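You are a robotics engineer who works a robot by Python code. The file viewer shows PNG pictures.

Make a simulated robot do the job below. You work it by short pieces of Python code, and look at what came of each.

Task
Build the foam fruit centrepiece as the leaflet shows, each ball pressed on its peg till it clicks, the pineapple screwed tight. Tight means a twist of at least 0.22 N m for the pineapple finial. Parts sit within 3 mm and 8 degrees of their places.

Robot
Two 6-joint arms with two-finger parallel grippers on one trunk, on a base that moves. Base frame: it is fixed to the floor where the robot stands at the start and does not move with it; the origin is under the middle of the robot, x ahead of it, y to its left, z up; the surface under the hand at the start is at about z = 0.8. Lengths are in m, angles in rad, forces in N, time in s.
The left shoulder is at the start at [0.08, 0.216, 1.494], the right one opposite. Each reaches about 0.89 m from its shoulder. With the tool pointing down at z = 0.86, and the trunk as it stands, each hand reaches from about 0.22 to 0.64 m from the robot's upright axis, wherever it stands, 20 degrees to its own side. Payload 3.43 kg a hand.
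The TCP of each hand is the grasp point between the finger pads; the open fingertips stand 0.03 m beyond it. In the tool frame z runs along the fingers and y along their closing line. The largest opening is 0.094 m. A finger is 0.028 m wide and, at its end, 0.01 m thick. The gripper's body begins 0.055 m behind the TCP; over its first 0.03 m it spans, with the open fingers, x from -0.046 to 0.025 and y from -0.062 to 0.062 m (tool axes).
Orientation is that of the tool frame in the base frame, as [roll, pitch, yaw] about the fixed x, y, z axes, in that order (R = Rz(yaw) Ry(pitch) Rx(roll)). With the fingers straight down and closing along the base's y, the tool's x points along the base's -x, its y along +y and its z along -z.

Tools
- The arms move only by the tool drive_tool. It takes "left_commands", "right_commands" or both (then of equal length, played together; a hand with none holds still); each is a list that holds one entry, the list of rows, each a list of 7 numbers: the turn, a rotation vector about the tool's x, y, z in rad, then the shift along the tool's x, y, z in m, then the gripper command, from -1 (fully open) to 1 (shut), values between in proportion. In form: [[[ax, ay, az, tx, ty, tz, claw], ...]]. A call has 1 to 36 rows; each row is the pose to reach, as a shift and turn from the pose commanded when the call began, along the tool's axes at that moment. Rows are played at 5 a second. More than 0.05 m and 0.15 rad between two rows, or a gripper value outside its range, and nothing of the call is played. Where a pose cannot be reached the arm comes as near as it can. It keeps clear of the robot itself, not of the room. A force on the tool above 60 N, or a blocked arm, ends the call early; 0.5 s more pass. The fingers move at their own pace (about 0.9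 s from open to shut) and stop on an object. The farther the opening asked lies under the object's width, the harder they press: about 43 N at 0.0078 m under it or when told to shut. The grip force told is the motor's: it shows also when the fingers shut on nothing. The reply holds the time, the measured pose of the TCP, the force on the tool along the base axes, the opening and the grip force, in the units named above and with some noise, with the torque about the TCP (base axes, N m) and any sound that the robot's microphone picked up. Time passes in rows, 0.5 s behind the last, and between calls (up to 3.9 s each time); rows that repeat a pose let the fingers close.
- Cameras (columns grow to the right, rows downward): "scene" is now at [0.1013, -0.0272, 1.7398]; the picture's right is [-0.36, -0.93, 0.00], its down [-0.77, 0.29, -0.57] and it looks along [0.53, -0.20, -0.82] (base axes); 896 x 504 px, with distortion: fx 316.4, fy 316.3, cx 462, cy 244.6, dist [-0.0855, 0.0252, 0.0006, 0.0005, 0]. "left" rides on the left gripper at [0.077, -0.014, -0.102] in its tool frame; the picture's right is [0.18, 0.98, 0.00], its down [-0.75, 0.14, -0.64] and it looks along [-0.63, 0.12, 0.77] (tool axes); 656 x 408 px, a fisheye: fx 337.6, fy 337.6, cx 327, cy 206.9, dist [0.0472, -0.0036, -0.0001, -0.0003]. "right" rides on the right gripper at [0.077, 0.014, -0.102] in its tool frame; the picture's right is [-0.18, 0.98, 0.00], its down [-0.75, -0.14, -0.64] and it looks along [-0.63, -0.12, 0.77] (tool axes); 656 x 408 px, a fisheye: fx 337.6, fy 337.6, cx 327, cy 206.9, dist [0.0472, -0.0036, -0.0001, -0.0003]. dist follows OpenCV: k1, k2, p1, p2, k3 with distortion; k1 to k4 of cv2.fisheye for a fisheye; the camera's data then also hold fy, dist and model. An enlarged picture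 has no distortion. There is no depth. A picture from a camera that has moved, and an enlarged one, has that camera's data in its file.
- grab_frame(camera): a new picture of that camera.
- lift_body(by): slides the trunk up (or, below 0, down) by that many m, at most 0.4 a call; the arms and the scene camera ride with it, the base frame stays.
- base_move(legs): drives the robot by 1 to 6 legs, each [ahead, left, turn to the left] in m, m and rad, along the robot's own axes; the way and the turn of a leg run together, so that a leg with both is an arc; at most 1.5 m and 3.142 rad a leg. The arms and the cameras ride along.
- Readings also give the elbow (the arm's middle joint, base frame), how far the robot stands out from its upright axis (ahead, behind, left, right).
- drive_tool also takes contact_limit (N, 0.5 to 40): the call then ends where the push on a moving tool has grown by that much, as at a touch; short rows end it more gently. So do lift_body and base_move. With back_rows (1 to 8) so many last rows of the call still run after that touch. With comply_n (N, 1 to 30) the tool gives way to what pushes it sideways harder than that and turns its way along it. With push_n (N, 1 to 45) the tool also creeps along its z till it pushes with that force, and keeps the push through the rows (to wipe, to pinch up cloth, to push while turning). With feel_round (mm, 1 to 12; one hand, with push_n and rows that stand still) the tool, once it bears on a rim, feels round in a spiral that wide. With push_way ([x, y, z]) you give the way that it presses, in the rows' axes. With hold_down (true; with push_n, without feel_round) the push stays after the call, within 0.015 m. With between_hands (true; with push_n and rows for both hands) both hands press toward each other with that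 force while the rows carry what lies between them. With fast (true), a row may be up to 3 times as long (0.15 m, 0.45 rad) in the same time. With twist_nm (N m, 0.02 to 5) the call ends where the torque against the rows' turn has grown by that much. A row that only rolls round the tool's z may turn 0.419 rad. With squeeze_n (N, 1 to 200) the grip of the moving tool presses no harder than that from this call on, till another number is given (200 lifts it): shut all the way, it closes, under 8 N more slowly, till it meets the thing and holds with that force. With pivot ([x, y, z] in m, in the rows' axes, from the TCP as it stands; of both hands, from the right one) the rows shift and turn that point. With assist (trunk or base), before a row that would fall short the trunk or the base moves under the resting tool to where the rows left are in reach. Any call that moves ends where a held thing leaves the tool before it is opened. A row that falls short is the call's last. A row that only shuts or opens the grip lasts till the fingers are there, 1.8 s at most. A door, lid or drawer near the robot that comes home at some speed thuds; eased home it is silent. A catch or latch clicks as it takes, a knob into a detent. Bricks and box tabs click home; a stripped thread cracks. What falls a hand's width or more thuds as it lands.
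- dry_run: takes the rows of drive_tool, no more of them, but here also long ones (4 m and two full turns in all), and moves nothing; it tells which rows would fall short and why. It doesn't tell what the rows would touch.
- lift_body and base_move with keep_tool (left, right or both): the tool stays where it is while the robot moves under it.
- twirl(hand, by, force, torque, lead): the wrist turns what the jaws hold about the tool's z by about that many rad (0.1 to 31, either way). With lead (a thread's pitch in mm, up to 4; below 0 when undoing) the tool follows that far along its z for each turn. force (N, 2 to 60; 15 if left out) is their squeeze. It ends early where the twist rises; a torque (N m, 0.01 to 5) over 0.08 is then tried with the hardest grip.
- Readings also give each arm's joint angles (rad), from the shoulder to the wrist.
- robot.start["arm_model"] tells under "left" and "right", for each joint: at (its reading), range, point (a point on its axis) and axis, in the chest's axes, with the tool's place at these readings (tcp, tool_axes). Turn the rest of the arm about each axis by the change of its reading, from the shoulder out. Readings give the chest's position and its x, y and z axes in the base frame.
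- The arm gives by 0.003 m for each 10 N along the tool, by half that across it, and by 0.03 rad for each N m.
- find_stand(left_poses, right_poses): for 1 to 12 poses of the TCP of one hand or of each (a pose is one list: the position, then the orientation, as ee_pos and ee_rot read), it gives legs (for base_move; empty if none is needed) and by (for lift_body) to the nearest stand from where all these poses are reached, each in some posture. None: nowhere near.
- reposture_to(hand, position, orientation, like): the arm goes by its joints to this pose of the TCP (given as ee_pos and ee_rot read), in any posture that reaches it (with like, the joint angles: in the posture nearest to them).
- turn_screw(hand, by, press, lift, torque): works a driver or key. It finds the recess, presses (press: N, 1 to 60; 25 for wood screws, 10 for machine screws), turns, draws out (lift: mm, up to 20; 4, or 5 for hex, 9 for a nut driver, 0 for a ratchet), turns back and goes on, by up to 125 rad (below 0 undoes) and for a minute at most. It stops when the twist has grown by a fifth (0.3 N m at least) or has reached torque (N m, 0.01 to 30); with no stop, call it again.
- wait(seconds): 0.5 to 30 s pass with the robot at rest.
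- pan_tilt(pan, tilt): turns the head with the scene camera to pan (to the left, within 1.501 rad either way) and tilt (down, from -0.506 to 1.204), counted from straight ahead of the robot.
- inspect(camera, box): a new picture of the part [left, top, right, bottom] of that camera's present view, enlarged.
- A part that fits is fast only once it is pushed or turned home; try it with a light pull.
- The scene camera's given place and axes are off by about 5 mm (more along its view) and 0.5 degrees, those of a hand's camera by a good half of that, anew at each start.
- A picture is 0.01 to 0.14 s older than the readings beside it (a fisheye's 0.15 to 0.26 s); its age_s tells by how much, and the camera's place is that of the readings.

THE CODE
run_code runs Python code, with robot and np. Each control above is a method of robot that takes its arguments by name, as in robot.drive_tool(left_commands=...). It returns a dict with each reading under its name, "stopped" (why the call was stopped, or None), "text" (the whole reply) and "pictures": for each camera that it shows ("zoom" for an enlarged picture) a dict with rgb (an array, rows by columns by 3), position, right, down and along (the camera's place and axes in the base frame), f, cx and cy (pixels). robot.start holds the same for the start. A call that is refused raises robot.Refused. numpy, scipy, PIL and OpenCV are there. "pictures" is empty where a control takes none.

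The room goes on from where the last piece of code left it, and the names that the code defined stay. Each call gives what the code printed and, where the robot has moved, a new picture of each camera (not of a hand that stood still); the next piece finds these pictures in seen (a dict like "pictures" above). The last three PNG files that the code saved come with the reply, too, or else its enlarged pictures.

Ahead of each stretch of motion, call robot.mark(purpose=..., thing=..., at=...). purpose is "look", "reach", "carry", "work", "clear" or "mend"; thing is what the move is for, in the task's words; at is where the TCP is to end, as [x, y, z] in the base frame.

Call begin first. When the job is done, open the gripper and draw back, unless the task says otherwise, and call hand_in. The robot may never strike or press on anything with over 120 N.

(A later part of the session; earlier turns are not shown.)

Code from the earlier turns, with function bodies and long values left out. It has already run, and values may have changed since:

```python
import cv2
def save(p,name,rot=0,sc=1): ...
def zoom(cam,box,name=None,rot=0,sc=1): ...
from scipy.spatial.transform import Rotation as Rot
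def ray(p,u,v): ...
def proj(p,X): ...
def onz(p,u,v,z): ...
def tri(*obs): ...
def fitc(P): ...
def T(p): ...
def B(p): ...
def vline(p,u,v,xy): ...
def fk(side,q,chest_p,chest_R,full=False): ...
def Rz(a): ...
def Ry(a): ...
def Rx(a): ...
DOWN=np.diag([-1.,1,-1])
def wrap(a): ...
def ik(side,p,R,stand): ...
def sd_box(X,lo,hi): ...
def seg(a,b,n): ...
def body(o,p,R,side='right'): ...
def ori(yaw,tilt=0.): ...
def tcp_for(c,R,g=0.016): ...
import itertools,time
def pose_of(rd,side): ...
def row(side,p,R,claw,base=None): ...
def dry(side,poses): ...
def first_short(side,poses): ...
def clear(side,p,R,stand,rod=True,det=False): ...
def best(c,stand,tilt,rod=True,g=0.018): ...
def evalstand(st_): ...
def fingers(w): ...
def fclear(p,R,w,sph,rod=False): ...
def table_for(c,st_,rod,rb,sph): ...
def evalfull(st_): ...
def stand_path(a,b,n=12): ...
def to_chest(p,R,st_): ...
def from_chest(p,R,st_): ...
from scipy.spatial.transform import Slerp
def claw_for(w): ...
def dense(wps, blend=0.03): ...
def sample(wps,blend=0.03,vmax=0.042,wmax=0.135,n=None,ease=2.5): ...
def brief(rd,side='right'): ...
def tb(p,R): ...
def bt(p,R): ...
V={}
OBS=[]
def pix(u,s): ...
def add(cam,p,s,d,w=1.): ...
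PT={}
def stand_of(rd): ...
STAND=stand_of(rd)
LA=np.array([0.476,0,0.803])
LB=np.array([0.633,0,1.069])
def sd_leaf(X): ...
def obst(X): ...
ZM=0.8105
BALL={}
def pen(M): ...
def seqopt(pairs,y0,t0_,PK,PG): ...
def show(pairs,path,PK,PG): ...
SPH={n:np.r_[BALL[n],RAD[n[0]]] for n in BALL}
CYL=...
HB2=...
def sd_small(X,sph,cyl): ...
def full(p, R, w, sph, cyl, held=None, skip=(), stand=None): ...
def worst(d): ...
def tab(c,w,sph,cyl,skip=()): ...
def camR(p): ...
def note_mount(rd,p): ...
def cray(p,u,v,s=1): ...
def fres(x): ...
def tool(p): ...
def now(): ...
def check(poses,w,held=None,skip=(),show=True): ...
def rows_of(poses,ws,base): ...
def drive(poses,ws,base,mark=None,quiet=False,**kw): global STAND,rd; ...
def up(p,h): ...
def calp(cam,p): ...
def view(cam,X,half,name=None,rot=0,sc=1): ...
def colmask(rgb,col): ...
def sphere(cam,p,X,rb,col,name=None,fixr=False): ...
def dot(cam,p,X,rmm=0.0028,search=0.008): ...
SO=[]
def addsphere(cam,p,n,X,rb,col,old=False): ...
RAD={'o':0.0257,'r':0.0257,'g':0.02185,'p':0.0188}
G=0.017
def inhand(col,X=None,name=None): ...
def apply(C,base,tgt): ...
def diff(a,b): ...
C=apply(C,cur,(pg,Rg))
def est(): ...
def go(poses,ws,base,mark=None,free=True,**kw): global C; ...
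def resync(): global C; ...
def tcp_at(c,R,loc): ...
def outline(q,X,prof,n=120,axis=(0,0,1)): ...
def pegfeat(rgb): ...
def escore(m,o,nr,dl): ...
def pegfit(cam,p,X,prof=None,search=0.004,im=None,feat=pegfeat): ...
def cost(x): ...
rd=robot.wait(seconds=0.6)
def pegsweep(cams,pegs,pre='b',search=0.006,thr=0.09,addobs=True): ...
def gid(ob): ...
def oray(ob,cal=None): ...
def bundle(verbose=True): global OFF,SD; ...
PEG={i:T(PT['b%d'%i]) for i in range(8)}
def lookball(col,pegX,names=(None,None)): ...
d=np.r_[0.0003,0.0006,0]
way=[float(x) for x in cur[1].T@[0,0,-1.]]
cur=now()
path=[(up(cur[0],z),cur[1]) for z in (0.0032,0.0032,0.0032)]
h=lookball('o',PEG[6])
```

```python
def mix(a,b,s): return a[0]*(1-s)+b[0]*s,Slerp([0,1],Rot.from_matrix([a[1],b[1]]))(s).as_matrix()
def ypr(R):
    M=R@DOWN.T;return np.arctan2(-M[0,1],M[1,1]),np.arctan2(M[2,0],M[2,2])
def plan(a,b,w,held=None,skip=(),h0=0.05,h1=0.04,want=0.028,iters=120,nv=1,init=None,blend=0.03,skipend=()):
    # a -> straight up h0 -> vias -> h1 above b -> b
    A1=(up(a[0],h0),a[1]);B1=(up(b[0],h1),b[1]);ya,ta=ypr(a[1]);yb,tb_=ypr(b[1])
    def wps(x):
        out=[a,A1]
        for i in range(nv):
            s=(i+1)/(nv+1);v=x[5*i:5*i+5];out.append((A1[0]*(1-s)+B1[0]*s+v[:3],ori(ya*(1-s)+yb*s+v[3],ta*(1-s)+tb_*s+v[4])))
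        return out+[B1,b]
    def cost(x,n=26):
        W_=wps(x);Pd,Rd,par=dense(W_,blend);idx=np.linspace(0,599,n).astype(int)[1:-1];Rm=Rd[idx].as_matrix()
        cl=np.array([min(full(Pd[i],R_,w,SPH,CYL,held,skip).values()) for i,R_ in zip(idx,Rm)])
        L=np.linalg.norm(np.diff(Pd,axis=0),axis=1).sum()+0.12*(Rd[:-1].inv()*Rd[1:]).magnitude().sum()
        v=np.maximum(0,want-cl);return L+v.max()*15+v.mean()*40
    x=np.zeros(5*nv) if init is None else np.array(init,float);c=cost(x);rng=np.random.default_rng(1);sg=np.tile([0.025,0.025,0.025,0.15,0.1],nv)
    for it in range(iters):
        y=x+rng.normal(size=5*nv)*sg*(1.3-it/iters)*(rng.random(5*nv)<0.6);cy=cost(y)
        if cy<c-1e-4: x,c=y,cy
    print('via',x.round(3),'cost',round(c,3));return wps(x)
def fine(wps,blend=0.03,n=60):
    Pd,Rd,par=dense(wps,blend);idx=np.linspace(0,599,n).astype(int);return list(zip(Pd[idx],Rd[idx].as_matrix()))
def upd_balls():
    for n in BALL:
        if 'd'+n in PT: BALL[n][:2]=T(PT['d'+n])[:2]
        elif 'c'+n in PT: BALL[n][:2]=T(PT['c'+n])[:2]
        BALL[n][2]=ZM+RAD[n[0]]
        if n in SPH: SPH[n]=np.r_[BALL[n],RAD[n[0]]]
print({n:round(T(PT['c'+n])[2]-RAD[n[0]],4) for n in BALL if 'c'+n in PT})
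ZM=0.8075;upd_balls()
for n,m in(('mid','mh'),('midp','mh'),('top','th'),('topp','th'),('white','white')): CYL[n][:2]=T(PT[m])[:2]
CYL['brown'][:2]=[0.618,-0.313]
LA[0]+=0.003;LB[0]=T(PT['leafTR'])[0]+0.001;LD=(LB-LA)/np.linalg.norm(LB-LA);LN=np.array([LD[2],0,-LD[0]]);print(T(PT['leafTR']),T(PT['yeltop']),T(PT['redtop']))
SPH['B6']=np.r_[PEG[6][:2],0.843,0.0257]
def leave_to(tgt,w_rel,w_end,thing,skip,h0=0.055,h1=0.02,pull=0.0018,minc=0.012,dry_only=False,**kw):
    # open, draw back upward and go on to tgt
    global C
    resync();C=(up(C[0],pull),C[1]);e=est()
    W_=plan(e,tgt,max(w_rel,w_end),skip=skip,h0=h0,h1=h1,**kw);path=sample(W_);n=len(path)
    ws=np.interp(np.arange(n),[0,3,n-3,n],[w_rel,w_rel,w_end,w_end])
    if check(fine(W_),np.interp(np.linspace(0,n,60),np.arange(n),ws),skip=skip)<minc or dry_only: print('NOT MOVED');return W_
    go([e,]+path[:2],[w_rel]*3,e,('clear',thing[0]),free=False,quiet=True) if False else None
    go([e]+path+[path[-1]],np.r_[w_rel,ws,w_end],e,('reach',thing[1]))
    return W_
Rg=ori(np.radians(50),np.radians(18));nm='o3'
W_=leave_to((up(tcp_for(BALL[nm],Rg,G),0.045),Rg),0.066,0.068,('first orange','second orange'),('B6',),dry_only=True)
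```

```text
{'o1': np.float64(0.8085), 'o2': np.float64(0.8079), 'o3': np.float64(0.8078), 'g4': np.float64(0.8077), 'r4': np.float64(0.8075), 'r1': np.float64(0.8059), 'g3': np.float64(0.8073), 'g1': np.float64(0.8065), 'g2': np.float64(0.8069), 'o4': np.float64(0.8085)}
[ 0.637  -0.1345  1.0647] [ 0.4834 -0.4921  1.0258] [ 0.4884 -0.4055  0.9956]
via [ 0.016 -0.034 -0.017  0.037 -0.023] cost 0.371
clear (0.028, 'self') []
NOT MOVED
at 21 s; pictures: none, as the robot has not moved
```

```python
def release(w,thing):
    cur=now();go([cur],w,cur,('clear',thing),free=False,quiet=True);resync();print('released',rd['right_opening'],T(rd['right_force']).round(1),rd.get('heard'))
def travel(tgt,w0,w1,mark,skip=(),held=None,h0=0.055,h1=0.02,minc=0.012,settle=1,claw=None,**kw):
    e=est();W_=plan(e,tgt,max(w0,w1),held=held,skip=skip,h0=h0,h1=h1,**kw);path=sample(W_);n=len(path)
    ws=np.interp(np.arange(n),[0,3,max(4,n-3),n+1],[w0,w0,w1,w1])
    if check(fine(W_),np.interp(np.linspace(0,n,60),np.arange(n),ws),held=held,skip=skip)<minc: raise RuntimeError('too close')
    path=path+[path[-1]]*settle;ws=np.r_[ws,[w1]*settle]
    if held is not None: ws=ws*0
    print('rows',len(path));return go(path,ws,e,mark)
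def measure_ball(nm,name=None):
    col=nm[0];rb=RAD[col];Z_=view('right',BALL[nm],rb*1.6);s_=sphere('right',Z_,BALL[nm],rb,col,name)
    cz=s_['o']+s_['d']*(BALL[nm][2]-s_['o'][2])/s_['d'][2];uv=dot('right',Z_,up(cz,rb))
    print(nm,'by size',s_['c'],'by height',cz,'prior',BALL[nm],'n',s_['n'],'dot',None if uv is None else onz(calp('right',Z_),*uv,BALL[nm][2]+rb+0.0002))
    add('right',Z_,1,{'c'+nm:s_['uv']},w=1.5);OBS[-1]['gs']=(0.0005,0.001)
    if uv is not None: add('right',Z_,1,{'d'+nm:uv});OBS[-1]['gs']=(0.0005,0.001)
    return (cz+s_['c'])/2
release(0.066,'first orange')
travel((up(tcp_for(BALL[nm],Rg,G),0.045),Rg),0.066,0.068,('reach','second orange'),skip=('B6',))
cb=measure_ball(nm,'a.png')
pegsweep(['left','scene'],{i:PEG[i] for i in PEG if i!=6},addobs=False)
Z_=view('left',SPH['B6'][:3],0.06,'b.png',2)
```

```text
meas-cmd [ 0.8 -0.9 -0.1] [-4.5 -6.5 -0.5]  meas-aim (array([0.4, 0.1, 2.5]), array([-0.3, -4.3, -0.5]))
released 0.0663 [ 0.  -0.2 -0.3] None
via [ 0.016 -0.034 -0.017  0.037 -0.023] cost 0.372
clear (0.028, 'self') []
rows 12
t 24.3 stop None | tcp(T) [ 0.7621 -0.389   0.8931] F(T) [-0.4  0.  -0.2] Tq [-0.02, -0.02, 0.01] open 0.0672 grip 0.1 H 1.4932
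   > right joints allow a turn about the tool's z of: [4.363, -1.571]
   meas-cmd [-0.1 -0.7 -1.2] [-1.6  1.   0.6]  meas-aim (array([-0.5,  0.1, -1.3]), array([2.5, 3.2, 0.6]))
o3 by size [ 0.7661 -0.3868  0.8321] by height [ 0.7654 -0.3874  0.8332] prior [ 0.7664 -0.3849  0.8332] n 180 dot [ 0.7648 -0.3878  0.8591]
left 0:0.14(-0.1,-0.2) 1:0.13(-0.3,-0.2) 2:0.13(-0.5,-0.0) 3:0.14(-0.5,0.0) 4:0.12(-0.4,0.2) 5:0.12(-0.1,0.2) 7:0.14(0.0,-0.2)
scene 0:0.13(0.5,-0.1) 1:0.10(0.6,0.1) 2:0.10(0.6,0.1) 3:0.11(0.7,0.2) 4:0.10(0.8,0.1) 5:0.11(0.9,-0.1) 7:0.14(0.7,-0.3)
at 24 s; pictures: scene, right, a.png, b.png
```

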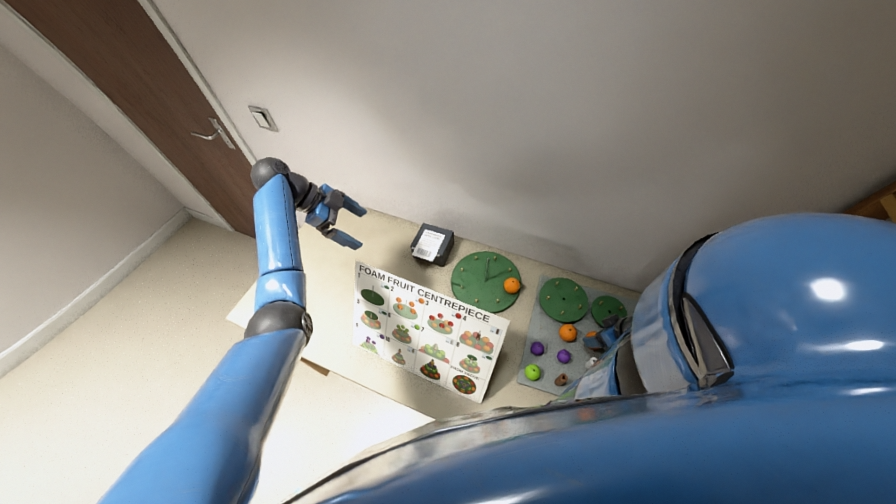

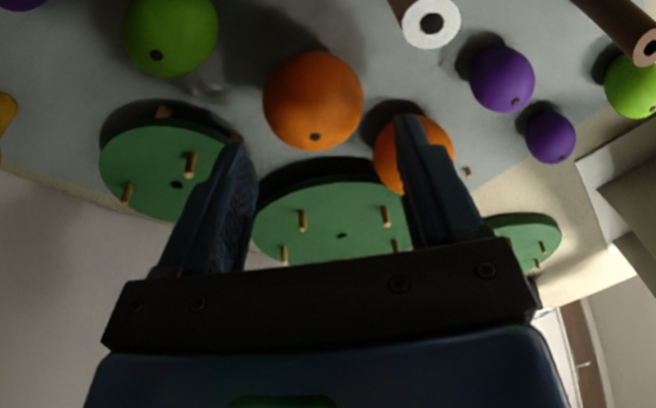

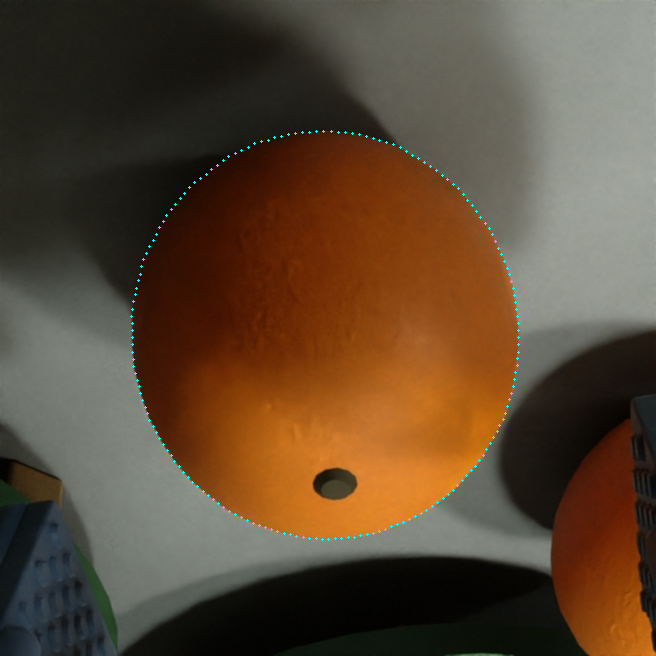

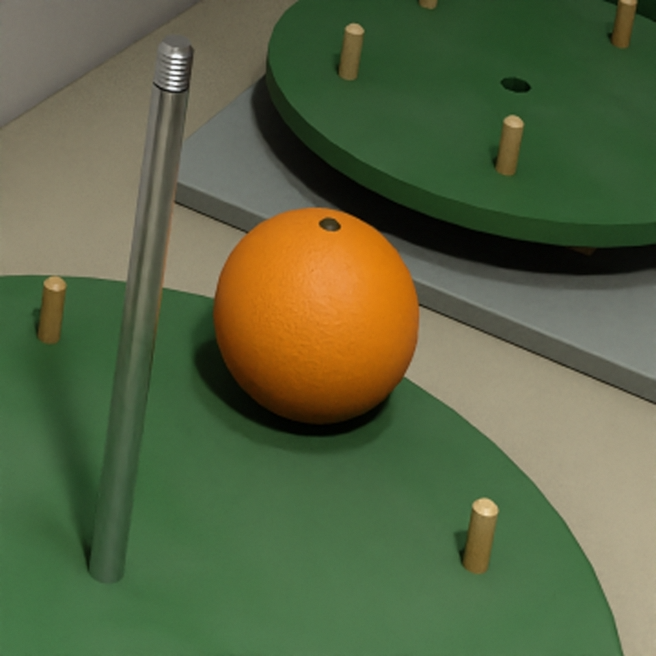

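```python
MID={i:T(PT['m%d'%i]) for i in range(5)};TOP={i:T(PT['t%d'%i]) for i in range(3)}
n0=len(OBS)
pegsweep(['right','left','scene'],MID,'m');pegsweep(['right','left','scene'],TOP,'t')
for ob in OBS[n0:]: ob['gs']=(0.0005,0.001)
for cam,nms in(('right',('p2','p1','g4')),('scene',('p1','p2','g1','o2'))):
    for n in nms:
        Z_=view(cam,BALL[n],0.035);addsphere(cam,Z_,n,BALL[n],RAD[n[0]],n[0]);uv=dot(cam,Z_,up(BALL[n],RAD[n[0]]))
        if uv is not None: add(cam,Z_,1,{'d'+n:uv})
V['R5a']=zoom('right',[380,0,656,130],'a.png',0,1.5)
V['R5b']=zoom('right',[540,100,656,330],'b.png',0,1.2)
V['S5']=zoom('scene',[510,330,610,400],'c.png',0,1)
```

```text
right 0:0.13(-0.7,-1.2) 1:0.17(-0.6,-0.4) 2:0.12(-0.6,-0.3) -3:0.03(-0.9,-1.0) 4:0.09(-0.8,-1.5)
left 0:0.12(0.2,0.5) 1:0.14(0.1,1.1) 2:0.10(0.1,0.3) 3:0.13(0.2,0.5) 4:0.15(0.4,0.1)
scene 0:0.14(0.3,-0.2) 1:0.14(0.3,-0.6) 2:0.14(0.5,-0.6) 3:0.13(0.6,-0.4) 4:0.14(0.3,-0.2)
right 0:0.18(-1.9,-1.7) 1:0.17(-1.5,-0.7) -2:0.01(5.8,6.8)
left 0:0.14(0.7,0.0) 1:0.10(0.3,0.1) 2:0.13(-0.1,0.5)
scene -0:0.00(-2.5,-2.4) 1:0.17(0.6,-0.3) 2:0.15(0.5,0.1)
at 24 s; pictures: a.png, b.png, c.png
```

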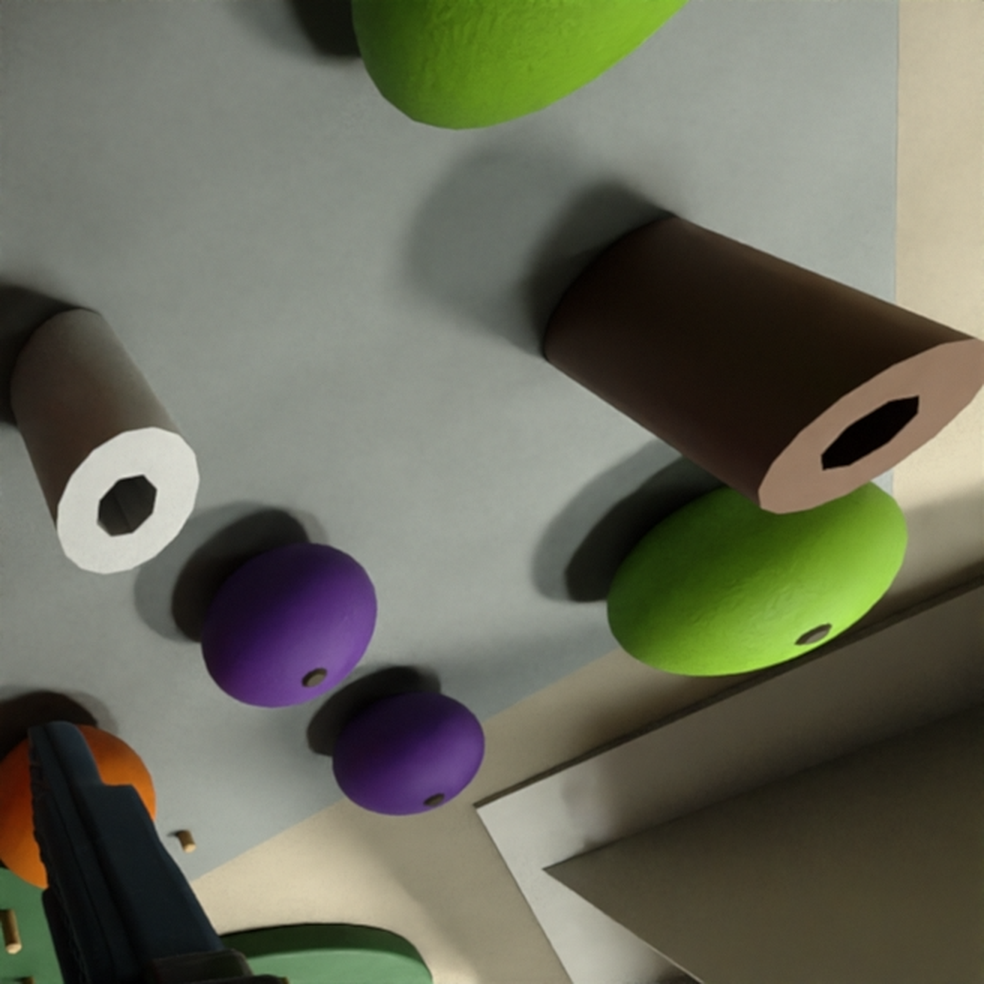

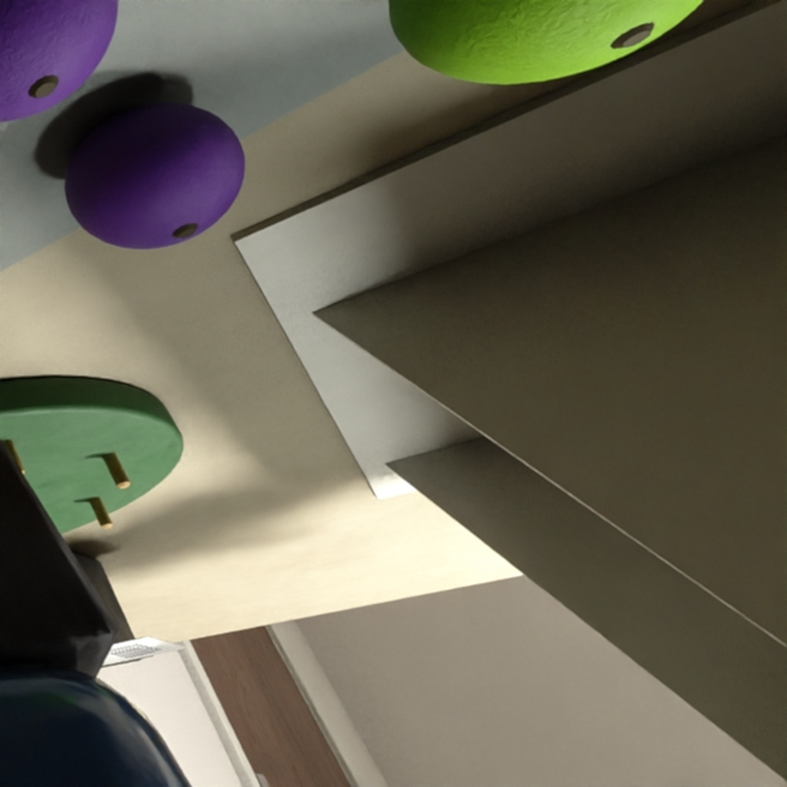

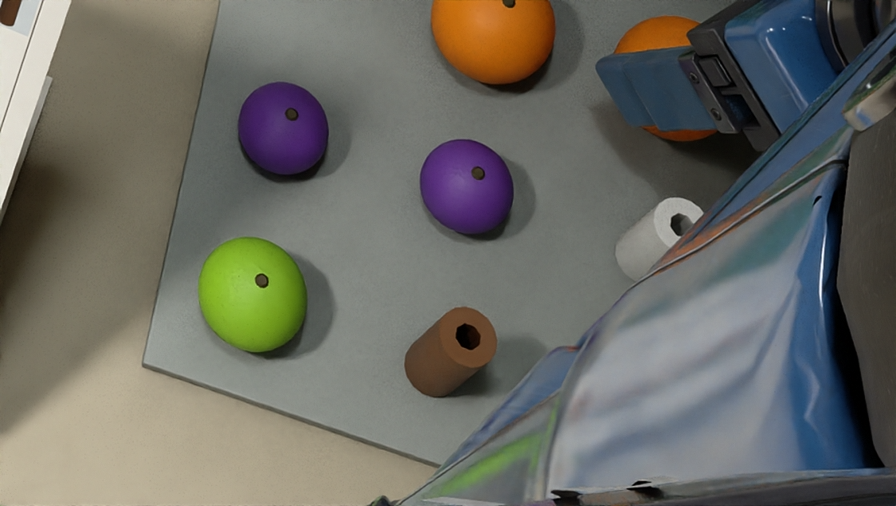

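```python
add('right',V['R5a'],1.5,{'white':(127.5,505),'brown':(870,433),'dg1':(814,635)});add('scene',V['S5'],1,{'brown':(468,336.5),'white':(680,223.5)})
t0=time.time();bundle();print(time.time()-t0)
for n in('white','brown','mh','th','rodtop'): print(n,T(PT[n]))
for n in ('p1','p2','g1','g4'): print(n,T(PT['c'+n]),[(cam,round(1000*np.sin(a)*np.linalg.norm(PT['c'+n]-oray(ob)[0]),2)) for m,cam,a,ob in SO if m==n])
PEG={i:T(PT['b%d'%i]) for i in range(8)};print(np.array(list(PEG.values())))
def grasp(nm,Rg,cb,w,thing,sq=25,g=None):
    cur=now();pg=tcp_for(cb,Rg,g or G);pg[2]+=0.0005
    path=sample([cur,(pg,Rg)],vmax=0.025)
    if check(fine([cur,(pg,Rg)],n=10),w,skip=(nm,))<0.012: raise RuntimeError('too close')
    go(path+[path[-1]],[w]*len(path)+[0],cur,('reach',thing),free=False,squeeze_n=sq)
    SPH.pop(nm,None)
    h=inhand(nm[0]);print('held',h['c'],'loc',(h['loc']*1000).round(1),'axis',h['axis'],h['n']);return h
cb=measure_ball('o3')
h=grasp('o3',Rg,cb,0.068,'second orange')
```

```text
scene [  3.7   1.4 -15.6  11.3 -10.5  -0.1] sd [2.3 2.  2.2 2.  2.3 1.6]
left [ 1.9 -1.2 -1.8  0.1  1.6 -2.5] sd [1.2 1.3 1.6 1.7 1.8 1.9]
right [ 1.7 -0.6 -3.  -2.9  2.2  3.1] sd [0.4 0.7 1.1 2.  2.  1.7]
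off [ 0.7572 -0.9556  0.623 ] fing [47.7331 14.0168 29.684 ] rms mm 0.29 worst [('left', 'm3', 1.3), ('left', 'm1', 1.0), ('scene', 't0', 0.9), ('scene', 'white', 0.8), ('scene', 't1', 0.8)]
1.4888033866882324
white [ 0.6947 -0.3897  0.857 ]
brown [ 0.6185 -0.316   0.8652]
mh [ 0.8697 -0.274   0.832 ]
th [ 0.8776 -0.4187  0.832 ]
rodtop [ 0.8533 -0.0163  0.9507]
p1 [ 0.6863 -0.2341  0.8252] [('right', np.float64(18.91)), ('scene', np.float64(18.92))]
p2 [ 0.6906 -0.3119  0.8251] [('right', np.float64(18.92)), ('right', np.float64(18.92)), ('scene', np.float64(18.93))]
g1 [ 0.6147 -0.2382  0.827 ] [('scene', np.float64(22.01)), ('scene', np.float64(21.96)), ('scene', np.float64(21.88)), ('scene', np.float64(21.95))]
g4 [ 0.7708 -0.4639  0.8279] [('right', np.float64(21.86)), ('scene', np.float64(21.96)), ('right', np.float64(21.87)), ('right', np.float64(21.87))]
[[ 0.941  -0.0186  0.8348]
 [ 0.917   0.0445  0.835 ]
 [ 0.8556  0.0721  0.8345]
 [ 0.7926  0.0483  0.8347]
 [ 0.765  -0.0133  0.8346]
 [ 0.7889 -0.0763  0.8346]
 [ 0.8503 -0.104   0.8342]
 [ 0.9133 -0.08    0.8345]]
o3 by size [ 0.766  -0.3868  0.8323] by height [ 0.7654 -0.3873  0.8332] prior [ 0.7664 -0.3849  0.8332] n 180 dot [ 0.765  -0.3877  0.8591]
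clear (0.03, 'self') []
t 26.7 stop None | tcp(T) [ 0.7626 -0.3912  0.8503] F(T) [ 0.4  0.8 -0.1] Tq [0.01, 0.06, -0.02] open 0.05 grip 22.9 H 1.4932
   > right joints allow a turn about the tool's z of: [4.363, -1.396]
   meas-cmd [-0.3 -0.7 -2.3] [-5.6 -3.5  2.4]  meas-aim (array([-0.2,  0.1, -1.1]), array([-4. , -4.5,  1.8]))
held [ 0.7654 -0.3873  0.8314] loc [ 0.6 -0.  17.7] axis [ 0.0212 -0.0401  1.0029] 139
at 27 s; pictures: scene, right, 457_zoom.png, 464_zoom.png
```

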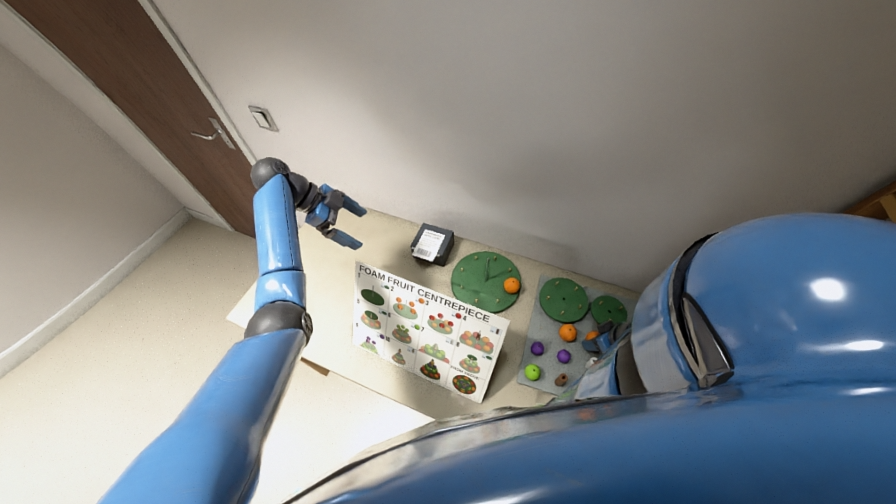

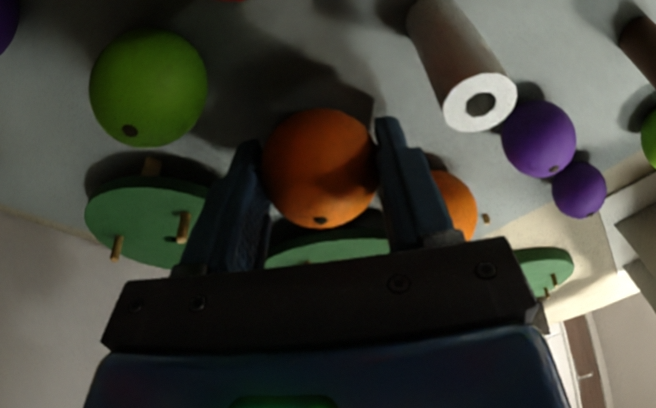

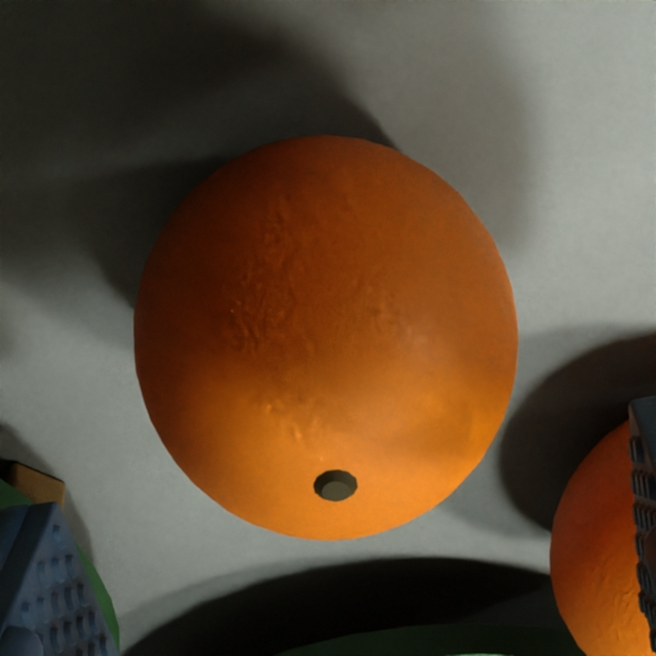

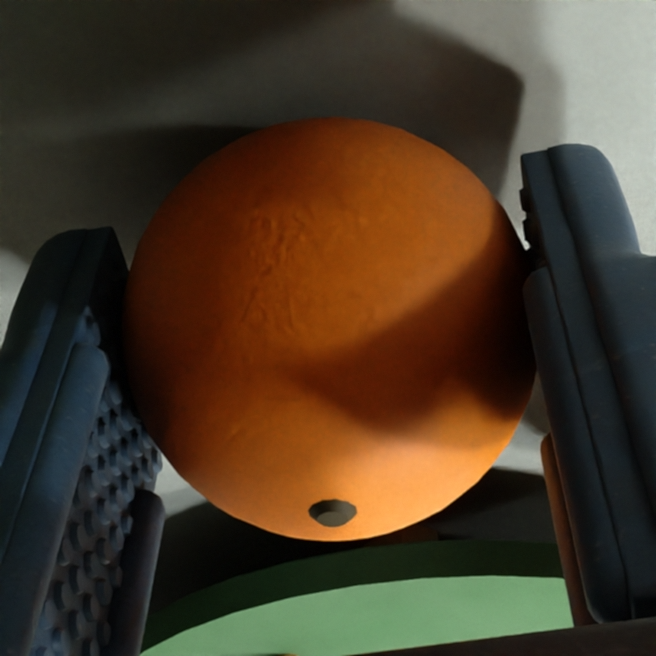

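```python
RAD['p']=0.0189;RAD['g']=0.0219;ZM=0.8063;upd_balls()
for n in('white','brown'): CYL[n][:2]=T(PT[n])[:2];CYL[n][4]=T(PT[n])[2];CYL[n][3]=0.806
for n,m in(('mid','mh'),('midp','mh'),('top','th'),('topp','th')): CYL[n][:2]=T(PT[m])[:2]
def upright(R,ax_loc):
    a=R@ax_loc;a/=np.linalg.norm(a);v=np.cross(a,[0,0,1.]);return Rot.from_rotvec(v).as_matrix()@R
def carry(h,col,pegX,yaw,tilt,thing,gap=0.007,h0=0.055,h1=0.035,**kw):
    Rp=ori(np.radians(yaw),np.radians(tilt))
    if h['axis'] is not None and np.linalg.norm(h['axis'][:2])<0.15: Rp=upright(Rp,h['tR'].T@h['axis'])
    rb=RAD[col];tgt=(tcp_at(up(pegX,rb+gap),Rp,h['loc']),Rp)
    print('seat',worst(full(tcp_at(up(pegX,rb-0.018),Rp,h['loc']),Rp,2*rb+0.012,SPH,CYL)))
    return travel(tgt,2*rb,2*rb,('carry',thing),held=[np.r_[h['loc'],rb]],h0=h0,h1=h1,**kw)
for y in (0,10,20,30,40,50,60):
    R_=ori(np.radians(y),np.radians(18));d_=full(tcp_at(up(PEG[0],0.008),R_,h['loc']),R_,0.064,SPH,CYL);print(y,sorted([(round(float(v),3),n) for n,v in d_.items()])[:4])
```

```text
0 [(0.008, 'h:rod'), (0.027, 'leaf'), (0.039, 'wall'), (0.041, 'f:wall')]
10 [(0.006, 'h:rod'), (0.024, 'leaf'), (0.028, 'wall'), (0.034, 'f:wall')]
20 [(0.016, 'h:rod'), (0.019, 'wall'), (0.025, 'leaf'), (0.028, 'f:wall')]
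30 [(0.01, 'wall'), (0.023, 'f:wall'), (0.023, 'h:rod'), (0.027, 'leaf')]
40 [(0.004, 'wall'), (0.016, 'h:rod'), (0.018, 'f:wall'), (0.032, 'leaf')]
50 [(-0.002, 'wall'), (0.015, 'h:rod'), (0.016, 'f:wall'), (0.038, 'leaf')]
60 [(-0.005, 'wall'), (0.013, 'f:wall'), (0.024, 'h:rod'), (0.046, 'leaf')]
at 27 s; pictures: none, as the robot has not moved
```

```python
Z_=view('left',[0.98,-0.03,0.805],0.12,'a.png',0,1.2);V['Lw']=Z_
Z2_=view('scene',[0.98,-0.03,0.805],0.1,'b.png');V['Sw']=Z2_
for nm_,Zz in(('left',Z_),('scene',Z2_)):
    im=Zz['rgb'].copy();q=calp(nm_,Zz)
    for u_,col_ in((0.995,(255,0,0)),(1.005,(0,255,0)),(1.015,(0,0,255))):
        for u,v in proj(q,[[u_,v_,0.802] for v_ in np.linspace(-0.15,0.1,40)]): cv2.circle(im,(int(u),int(v)),1,col_,-1)
    save(im,'a.png' if nm_=='left' else 'b.png')
tp,tR=now();Z_=view('left',tp-0.1*tR[:,2],0.14);im=Z_['rgb'].copy();q=calp('left',Z_)
for u,v in proj(q,HB2@tR.T+tp): cv2.circle(im,(int(u),int(v)),1,(255,255,0),-1)
o=ik('right',tp,tR,STAND);X,rad=body(o,tp,tR)
for x_,r_ in list(zip(X,rad))[9:25]+list(zip(X,rad))[-2:]:
    u,v=proj(q,x_);cv2.circle(im,(int(u),int(v)),int(r_*q['f']/((x_-q['position'])@q['along'])),(255,0,255),1)
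save(im,'c.png',2,1.4)
for y in (-50,-40,-30,-20,-10):
    R_=ori(np.radians(y),np.radians(18));d_=full(tcp_at(up(PEG[0],0.008),R_,h['loc']),R_,0.064,SPH,CYL);print(y,sorted([(round(float(v),3),n) for n,v in d_.items()])[:4])
```

```text
-50 [(-1.0, 'reach')]
-40 [(-1.0, 'reach')]
-30 [(0.01, 'wall'), (0.015, 'ext'), (0.022, 'h:rod'), (0.023, 'f:wall')]
-20 [(0.019, 'h:rod'), (0.019, 'wall'), (0.028, 'f:wall'), (0.03, 'ext')]
-10 [(0.016, 'h:rod'), (0.028, 'wall'), (0.033, 'leaf'), (0.034, 'f:wall')]
at 27 s; pictures: a.png, b.png, c.png
```

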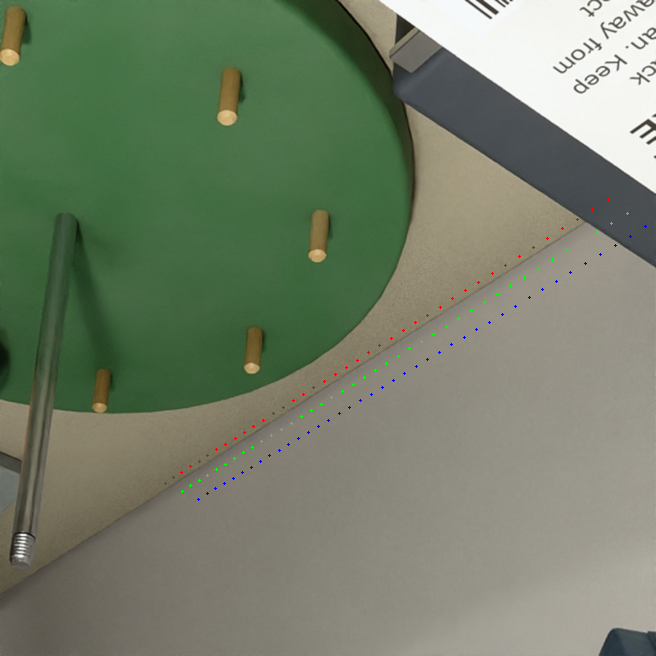

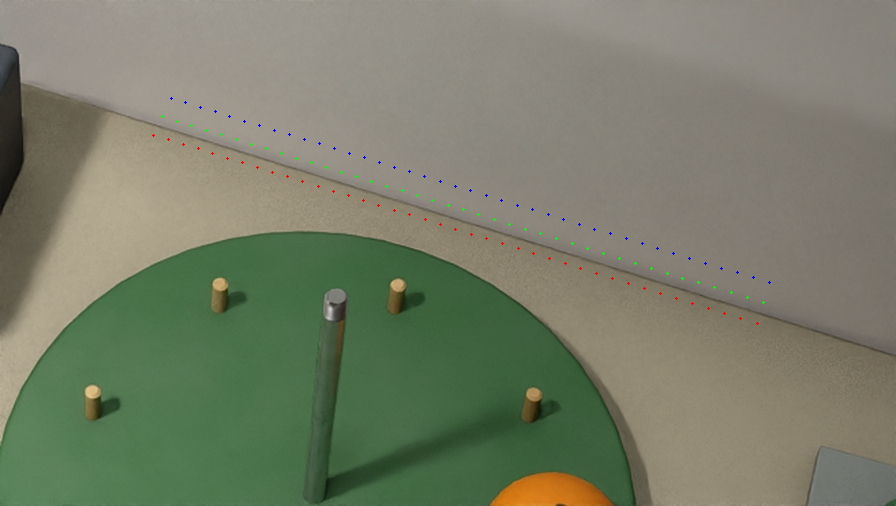

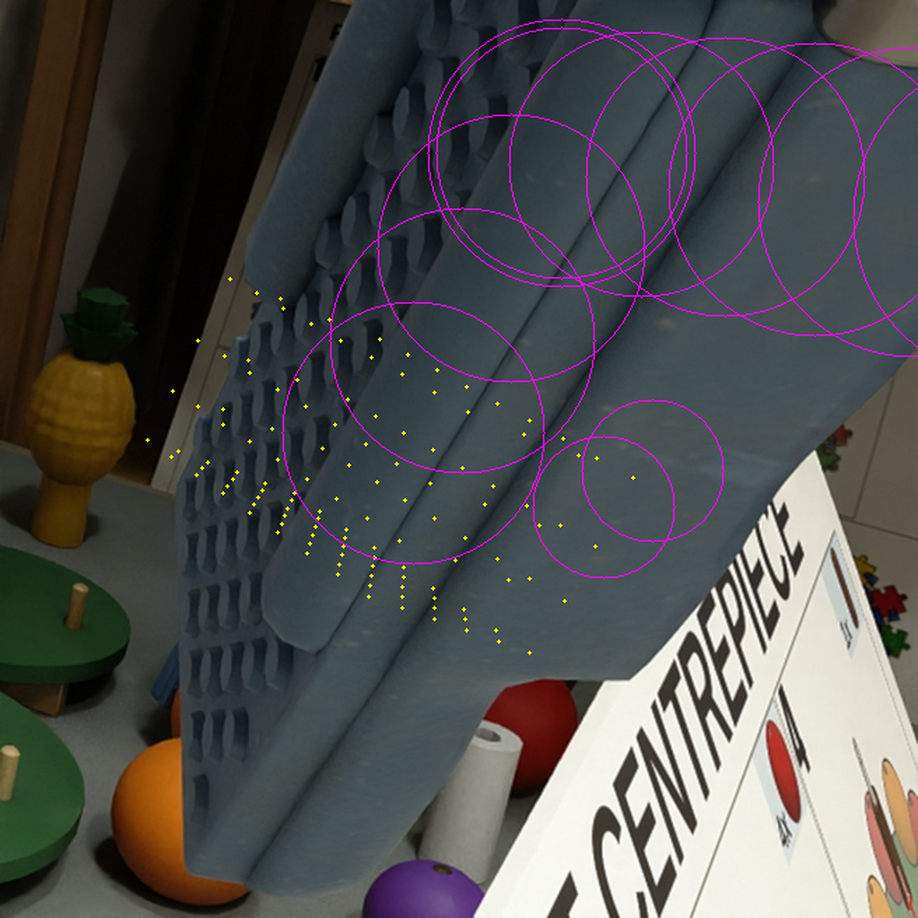

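```python
def overlay(cam,Z_,tp,tR,name,rot=0,sc=1.4):
    im=Z_['rgb'].copy();q=calp(cam,Z_)
    for u,v in proj(q,HB2@tR.T+tp): cv2.circle(im,(int(u),int(v)),1,(255,255,0),-1)
    for u,v in proj(q,fingers(0.05)@tR.T+tp): cv2.circle(im,(int(u),int(v)),1,(0,255,255),-1)
    o=ik('right',tp,tR,STAND);X,rad=body(o,tp,tR)
    for x_,r_ in list(zip(X,rad))[9:25]+list(zip(X,rad))[-2:]:
        u,v=proj(q,x_);cv2.circle(im,(int(u),int(v)),int(r_*q['f']/((x_-q['position'])@q['along'])),(255,0,255),1)
    save(im,name,rot,sc)
overlay('left',V['Lrod'],*tool(V['R4']),'a.png',2)
overlay('scene',V['S3'],*tool(V['R3t']),'b.png',0)
```

```text
at 27 s; pictures: a.png, b.png
```

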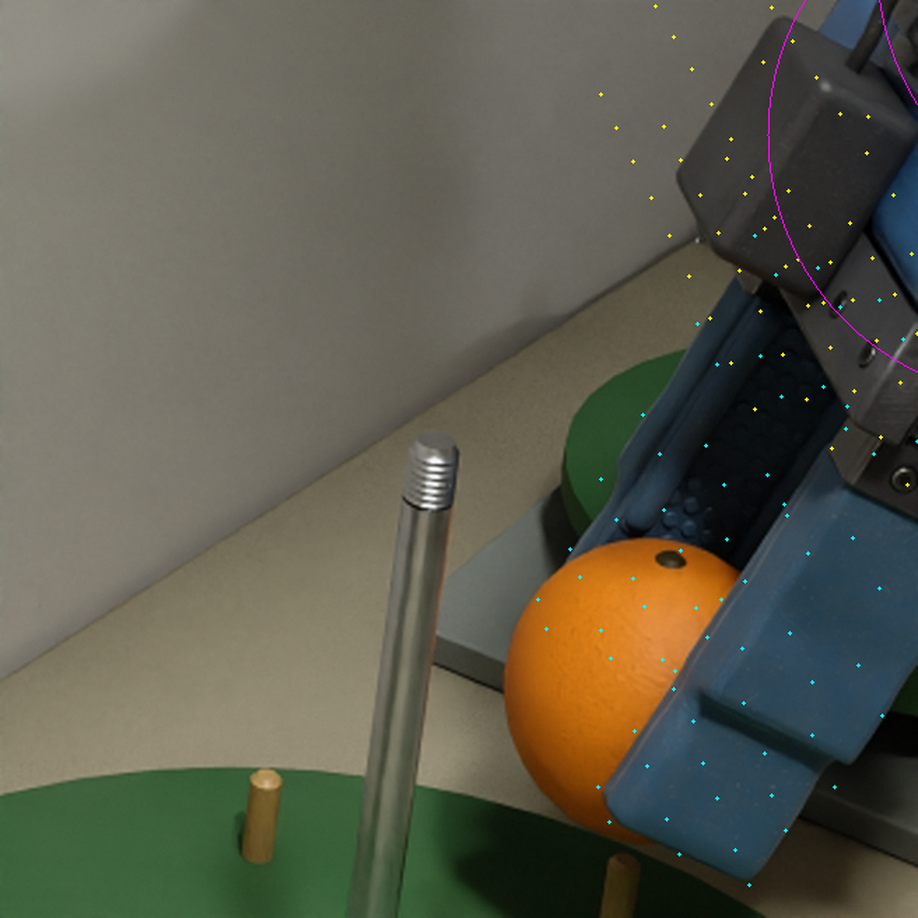

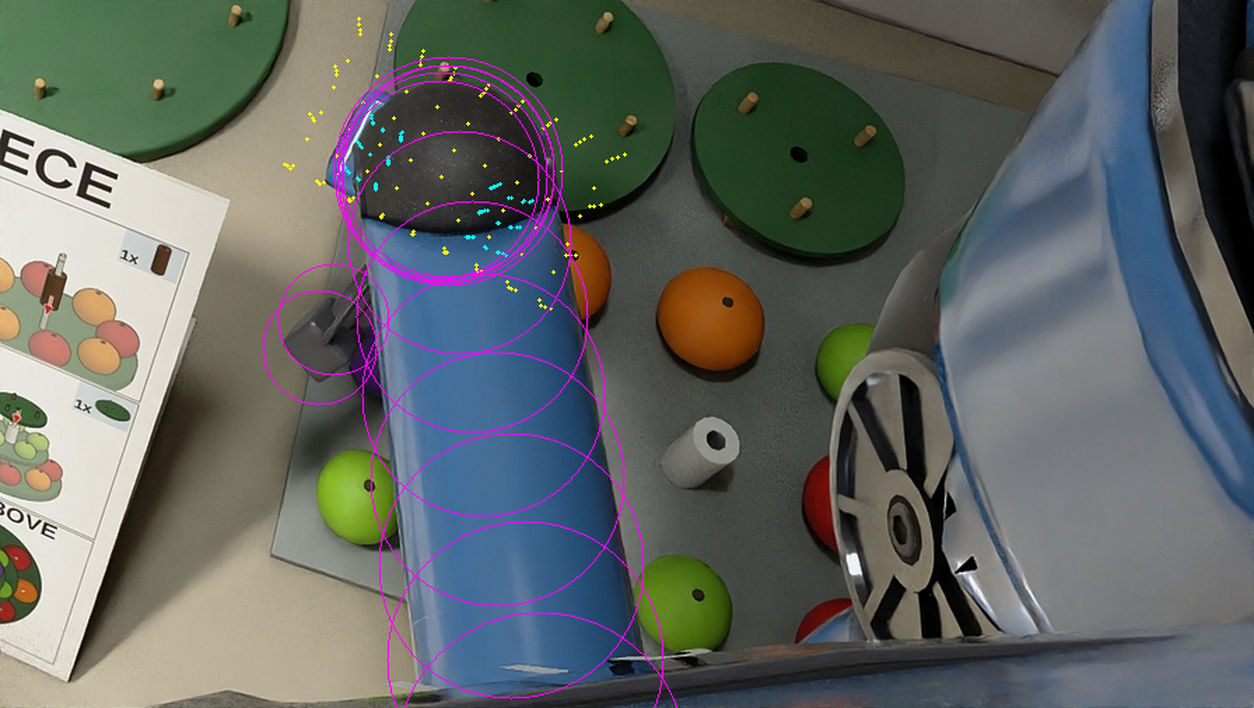

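```python
HB2=np.array([[x,y,-0.055] for x in np.linspace(-0.025,0.025,5) for y in np.linspace(-0.062,0.062,9)]+[[x,y,z] for x in(-0.026,0.026) for y in np.linspace(-0.06,0.06,9) for z in(-0.075,-0.095,-0.11)]+[[0,y,z] for y in(-0.062,0.062) for z in(-0.075,-0.095,-0.11)]+[[-0.046,y,z] for y in(-0.03,-0.01,0.01,0.03) for z in(-0.055,-0.075,-0.095,-0.11)]+[[x,0.014+y,z] for x,z in((0.04,-0.115),(0.06,-0.115)) for y in(-0.012,0.012)])
_body=body
def body(o,p,R,side='right'):
    cam=np.array([0.077,0.016,-0.102])
    X=np.vstack([seg(o['S'],o['U1'],8),o['E'][None],seg(o['F0'],o['W'],12),seg(o['W'],p-0.125*R[:,2],4),HB2[::3]@R.T+p,(R@cam+p)[None],(R@(cam+[0.007,0,-0.010])+p)[None]])
    return X,np.r_[[0.06]*8,0.06,np.linspace(0.05,0.042,12),[0.044]*4,[0.002]*len(HB2[::3]),0.022,0.022]
_obst=obst
def obst(X):
    return {'leaf':sd_leaf(X),'red':sd_box(X,[0.470,-0.423,0.8],[0.505,-0.388,0.999]),'yel':sd_box(X,[0.462,-0.512,0.8],[0.504,-0.472,1.028]),
      'block':sd_box(X,[0.445,-0.548,0.8],[0.523,-0.353,0.872]),'wall':1.0-X[:,0],'shelf':X[:,1]+0.675,'printer':sd_box(X,[0.82,0.135,0.8],[0.97,0.26,0.89]),
      'table':sd_box(X,[0.408,-0.675,0.7],[1.0,0.7,0.802])}
for y in (15,20,25,30,35,40):
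    R_=ori(np.radians(y),np.radians(18));d_=full(tcp_at(up(PEG[0],0.008),R_,h['loc']),R_,0.064,SPH,CYL);print(y,sorted([(round(float(v),3),n) for n,v in d_.items()])[:4])
carry(h,'o',PEG[0],30,18,'second orange to its peg',want=0.024)
h=lookball('o',PEG[0],('a.png','b.png'))
pegsweep(['right','left','scene'],{i:PEG[i] for i in PEG if i!=6},addobs=False)
tp,tR=now();Z_=view('left',tp-0.08*tR[:,2],0.17);overlay('left',Z_,tp,tR,'c.png',2)
```

```text
15 [(0.009, 'h:rod'), (0.024, 'leaf'), (0.036, 'f:wall'), (0.036, 'wall')]
20 [(0.015, 'h:rod'), (0.025, 'leaf'), (0.033, 'f:wall'), (0.034, 'wall')]
25 [(0.021, 'h:rod'), (0.026, 'leaf'), (0.03, 'f:wall'), (0.033, 'wall')]
30 [(0.021, 'h:rod'), (0.027, 'leaf'), (0.028, 'f:wall'), (0.031, 'wall')]
35 [(0.019, 'h:rod'), (0.025, 'f:wall'), (0.028, 'wall'), (0.029, 'leaf')]
40 [(0.015, 'h:rod'), (0.023, 'f:wall'), (0.024, 'wall'), (0.032, 'leaf')]
seat (0.022, 'h:rod')
via [ 0.014  0.02   0.018  0.004 -0.023] cost 0.526
clear (0.024, 'h:rod') []
rows 15
t 30.2 stop None | tcp(T) [ 0.9372 -0.0205  0.885 ] F(T) [0.8 0.1 0.3] Tq [0.02, -0.02, 0.0] open 0.0492 grip 25.5 H 1.4932
   > right joints allow a turn about the tool's z of: [2.967, -2.967]
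   meas-cmd [ 1.8 -0.6 -1.7] [-4.7 -2.5 -2.2]  meas-aim (array([1.5, 0.2, 0.3]), array([-1.1, -0.9, -2.3]))
right: off [ 1.6 -0.1] gap 6.9 axis [ 0.024 -0.064] loc [ 0.9 -0.3 18. ] n 160 | stereo off [ 1.1 -0.1] gap 6.6 n 98 miss 0.5
right 0:0.12(-0.7,0.1) 1:0.17(-1.6,0.5) 2:0.14(-2.1,1.2) 7:0.19(0.1,1.5)
left 0:0.10(0.3,-1.2) 1:0.13(-0.1,-0.5) 2:0.14(-0.3,-0.3) 3:0.14(-0.3,-0.3) 4:0.12(-0.2,-0.0) 5:0.13(0.0,0.1) 7:0.14(0.3,-0.6)
scene -0:0.06(0.5,0.5) 1:0.11(0.6,0.0) 2:0.10(0.5,-0.0) 3:0.10(0.8,0.2) 4:0.10(0.9,0.2) 5:0.11(0.9,0.0) -7:0.00(-0.7,-4.4)
at 30 s; pictures: scene, right, a.png, b.png, c.png
```

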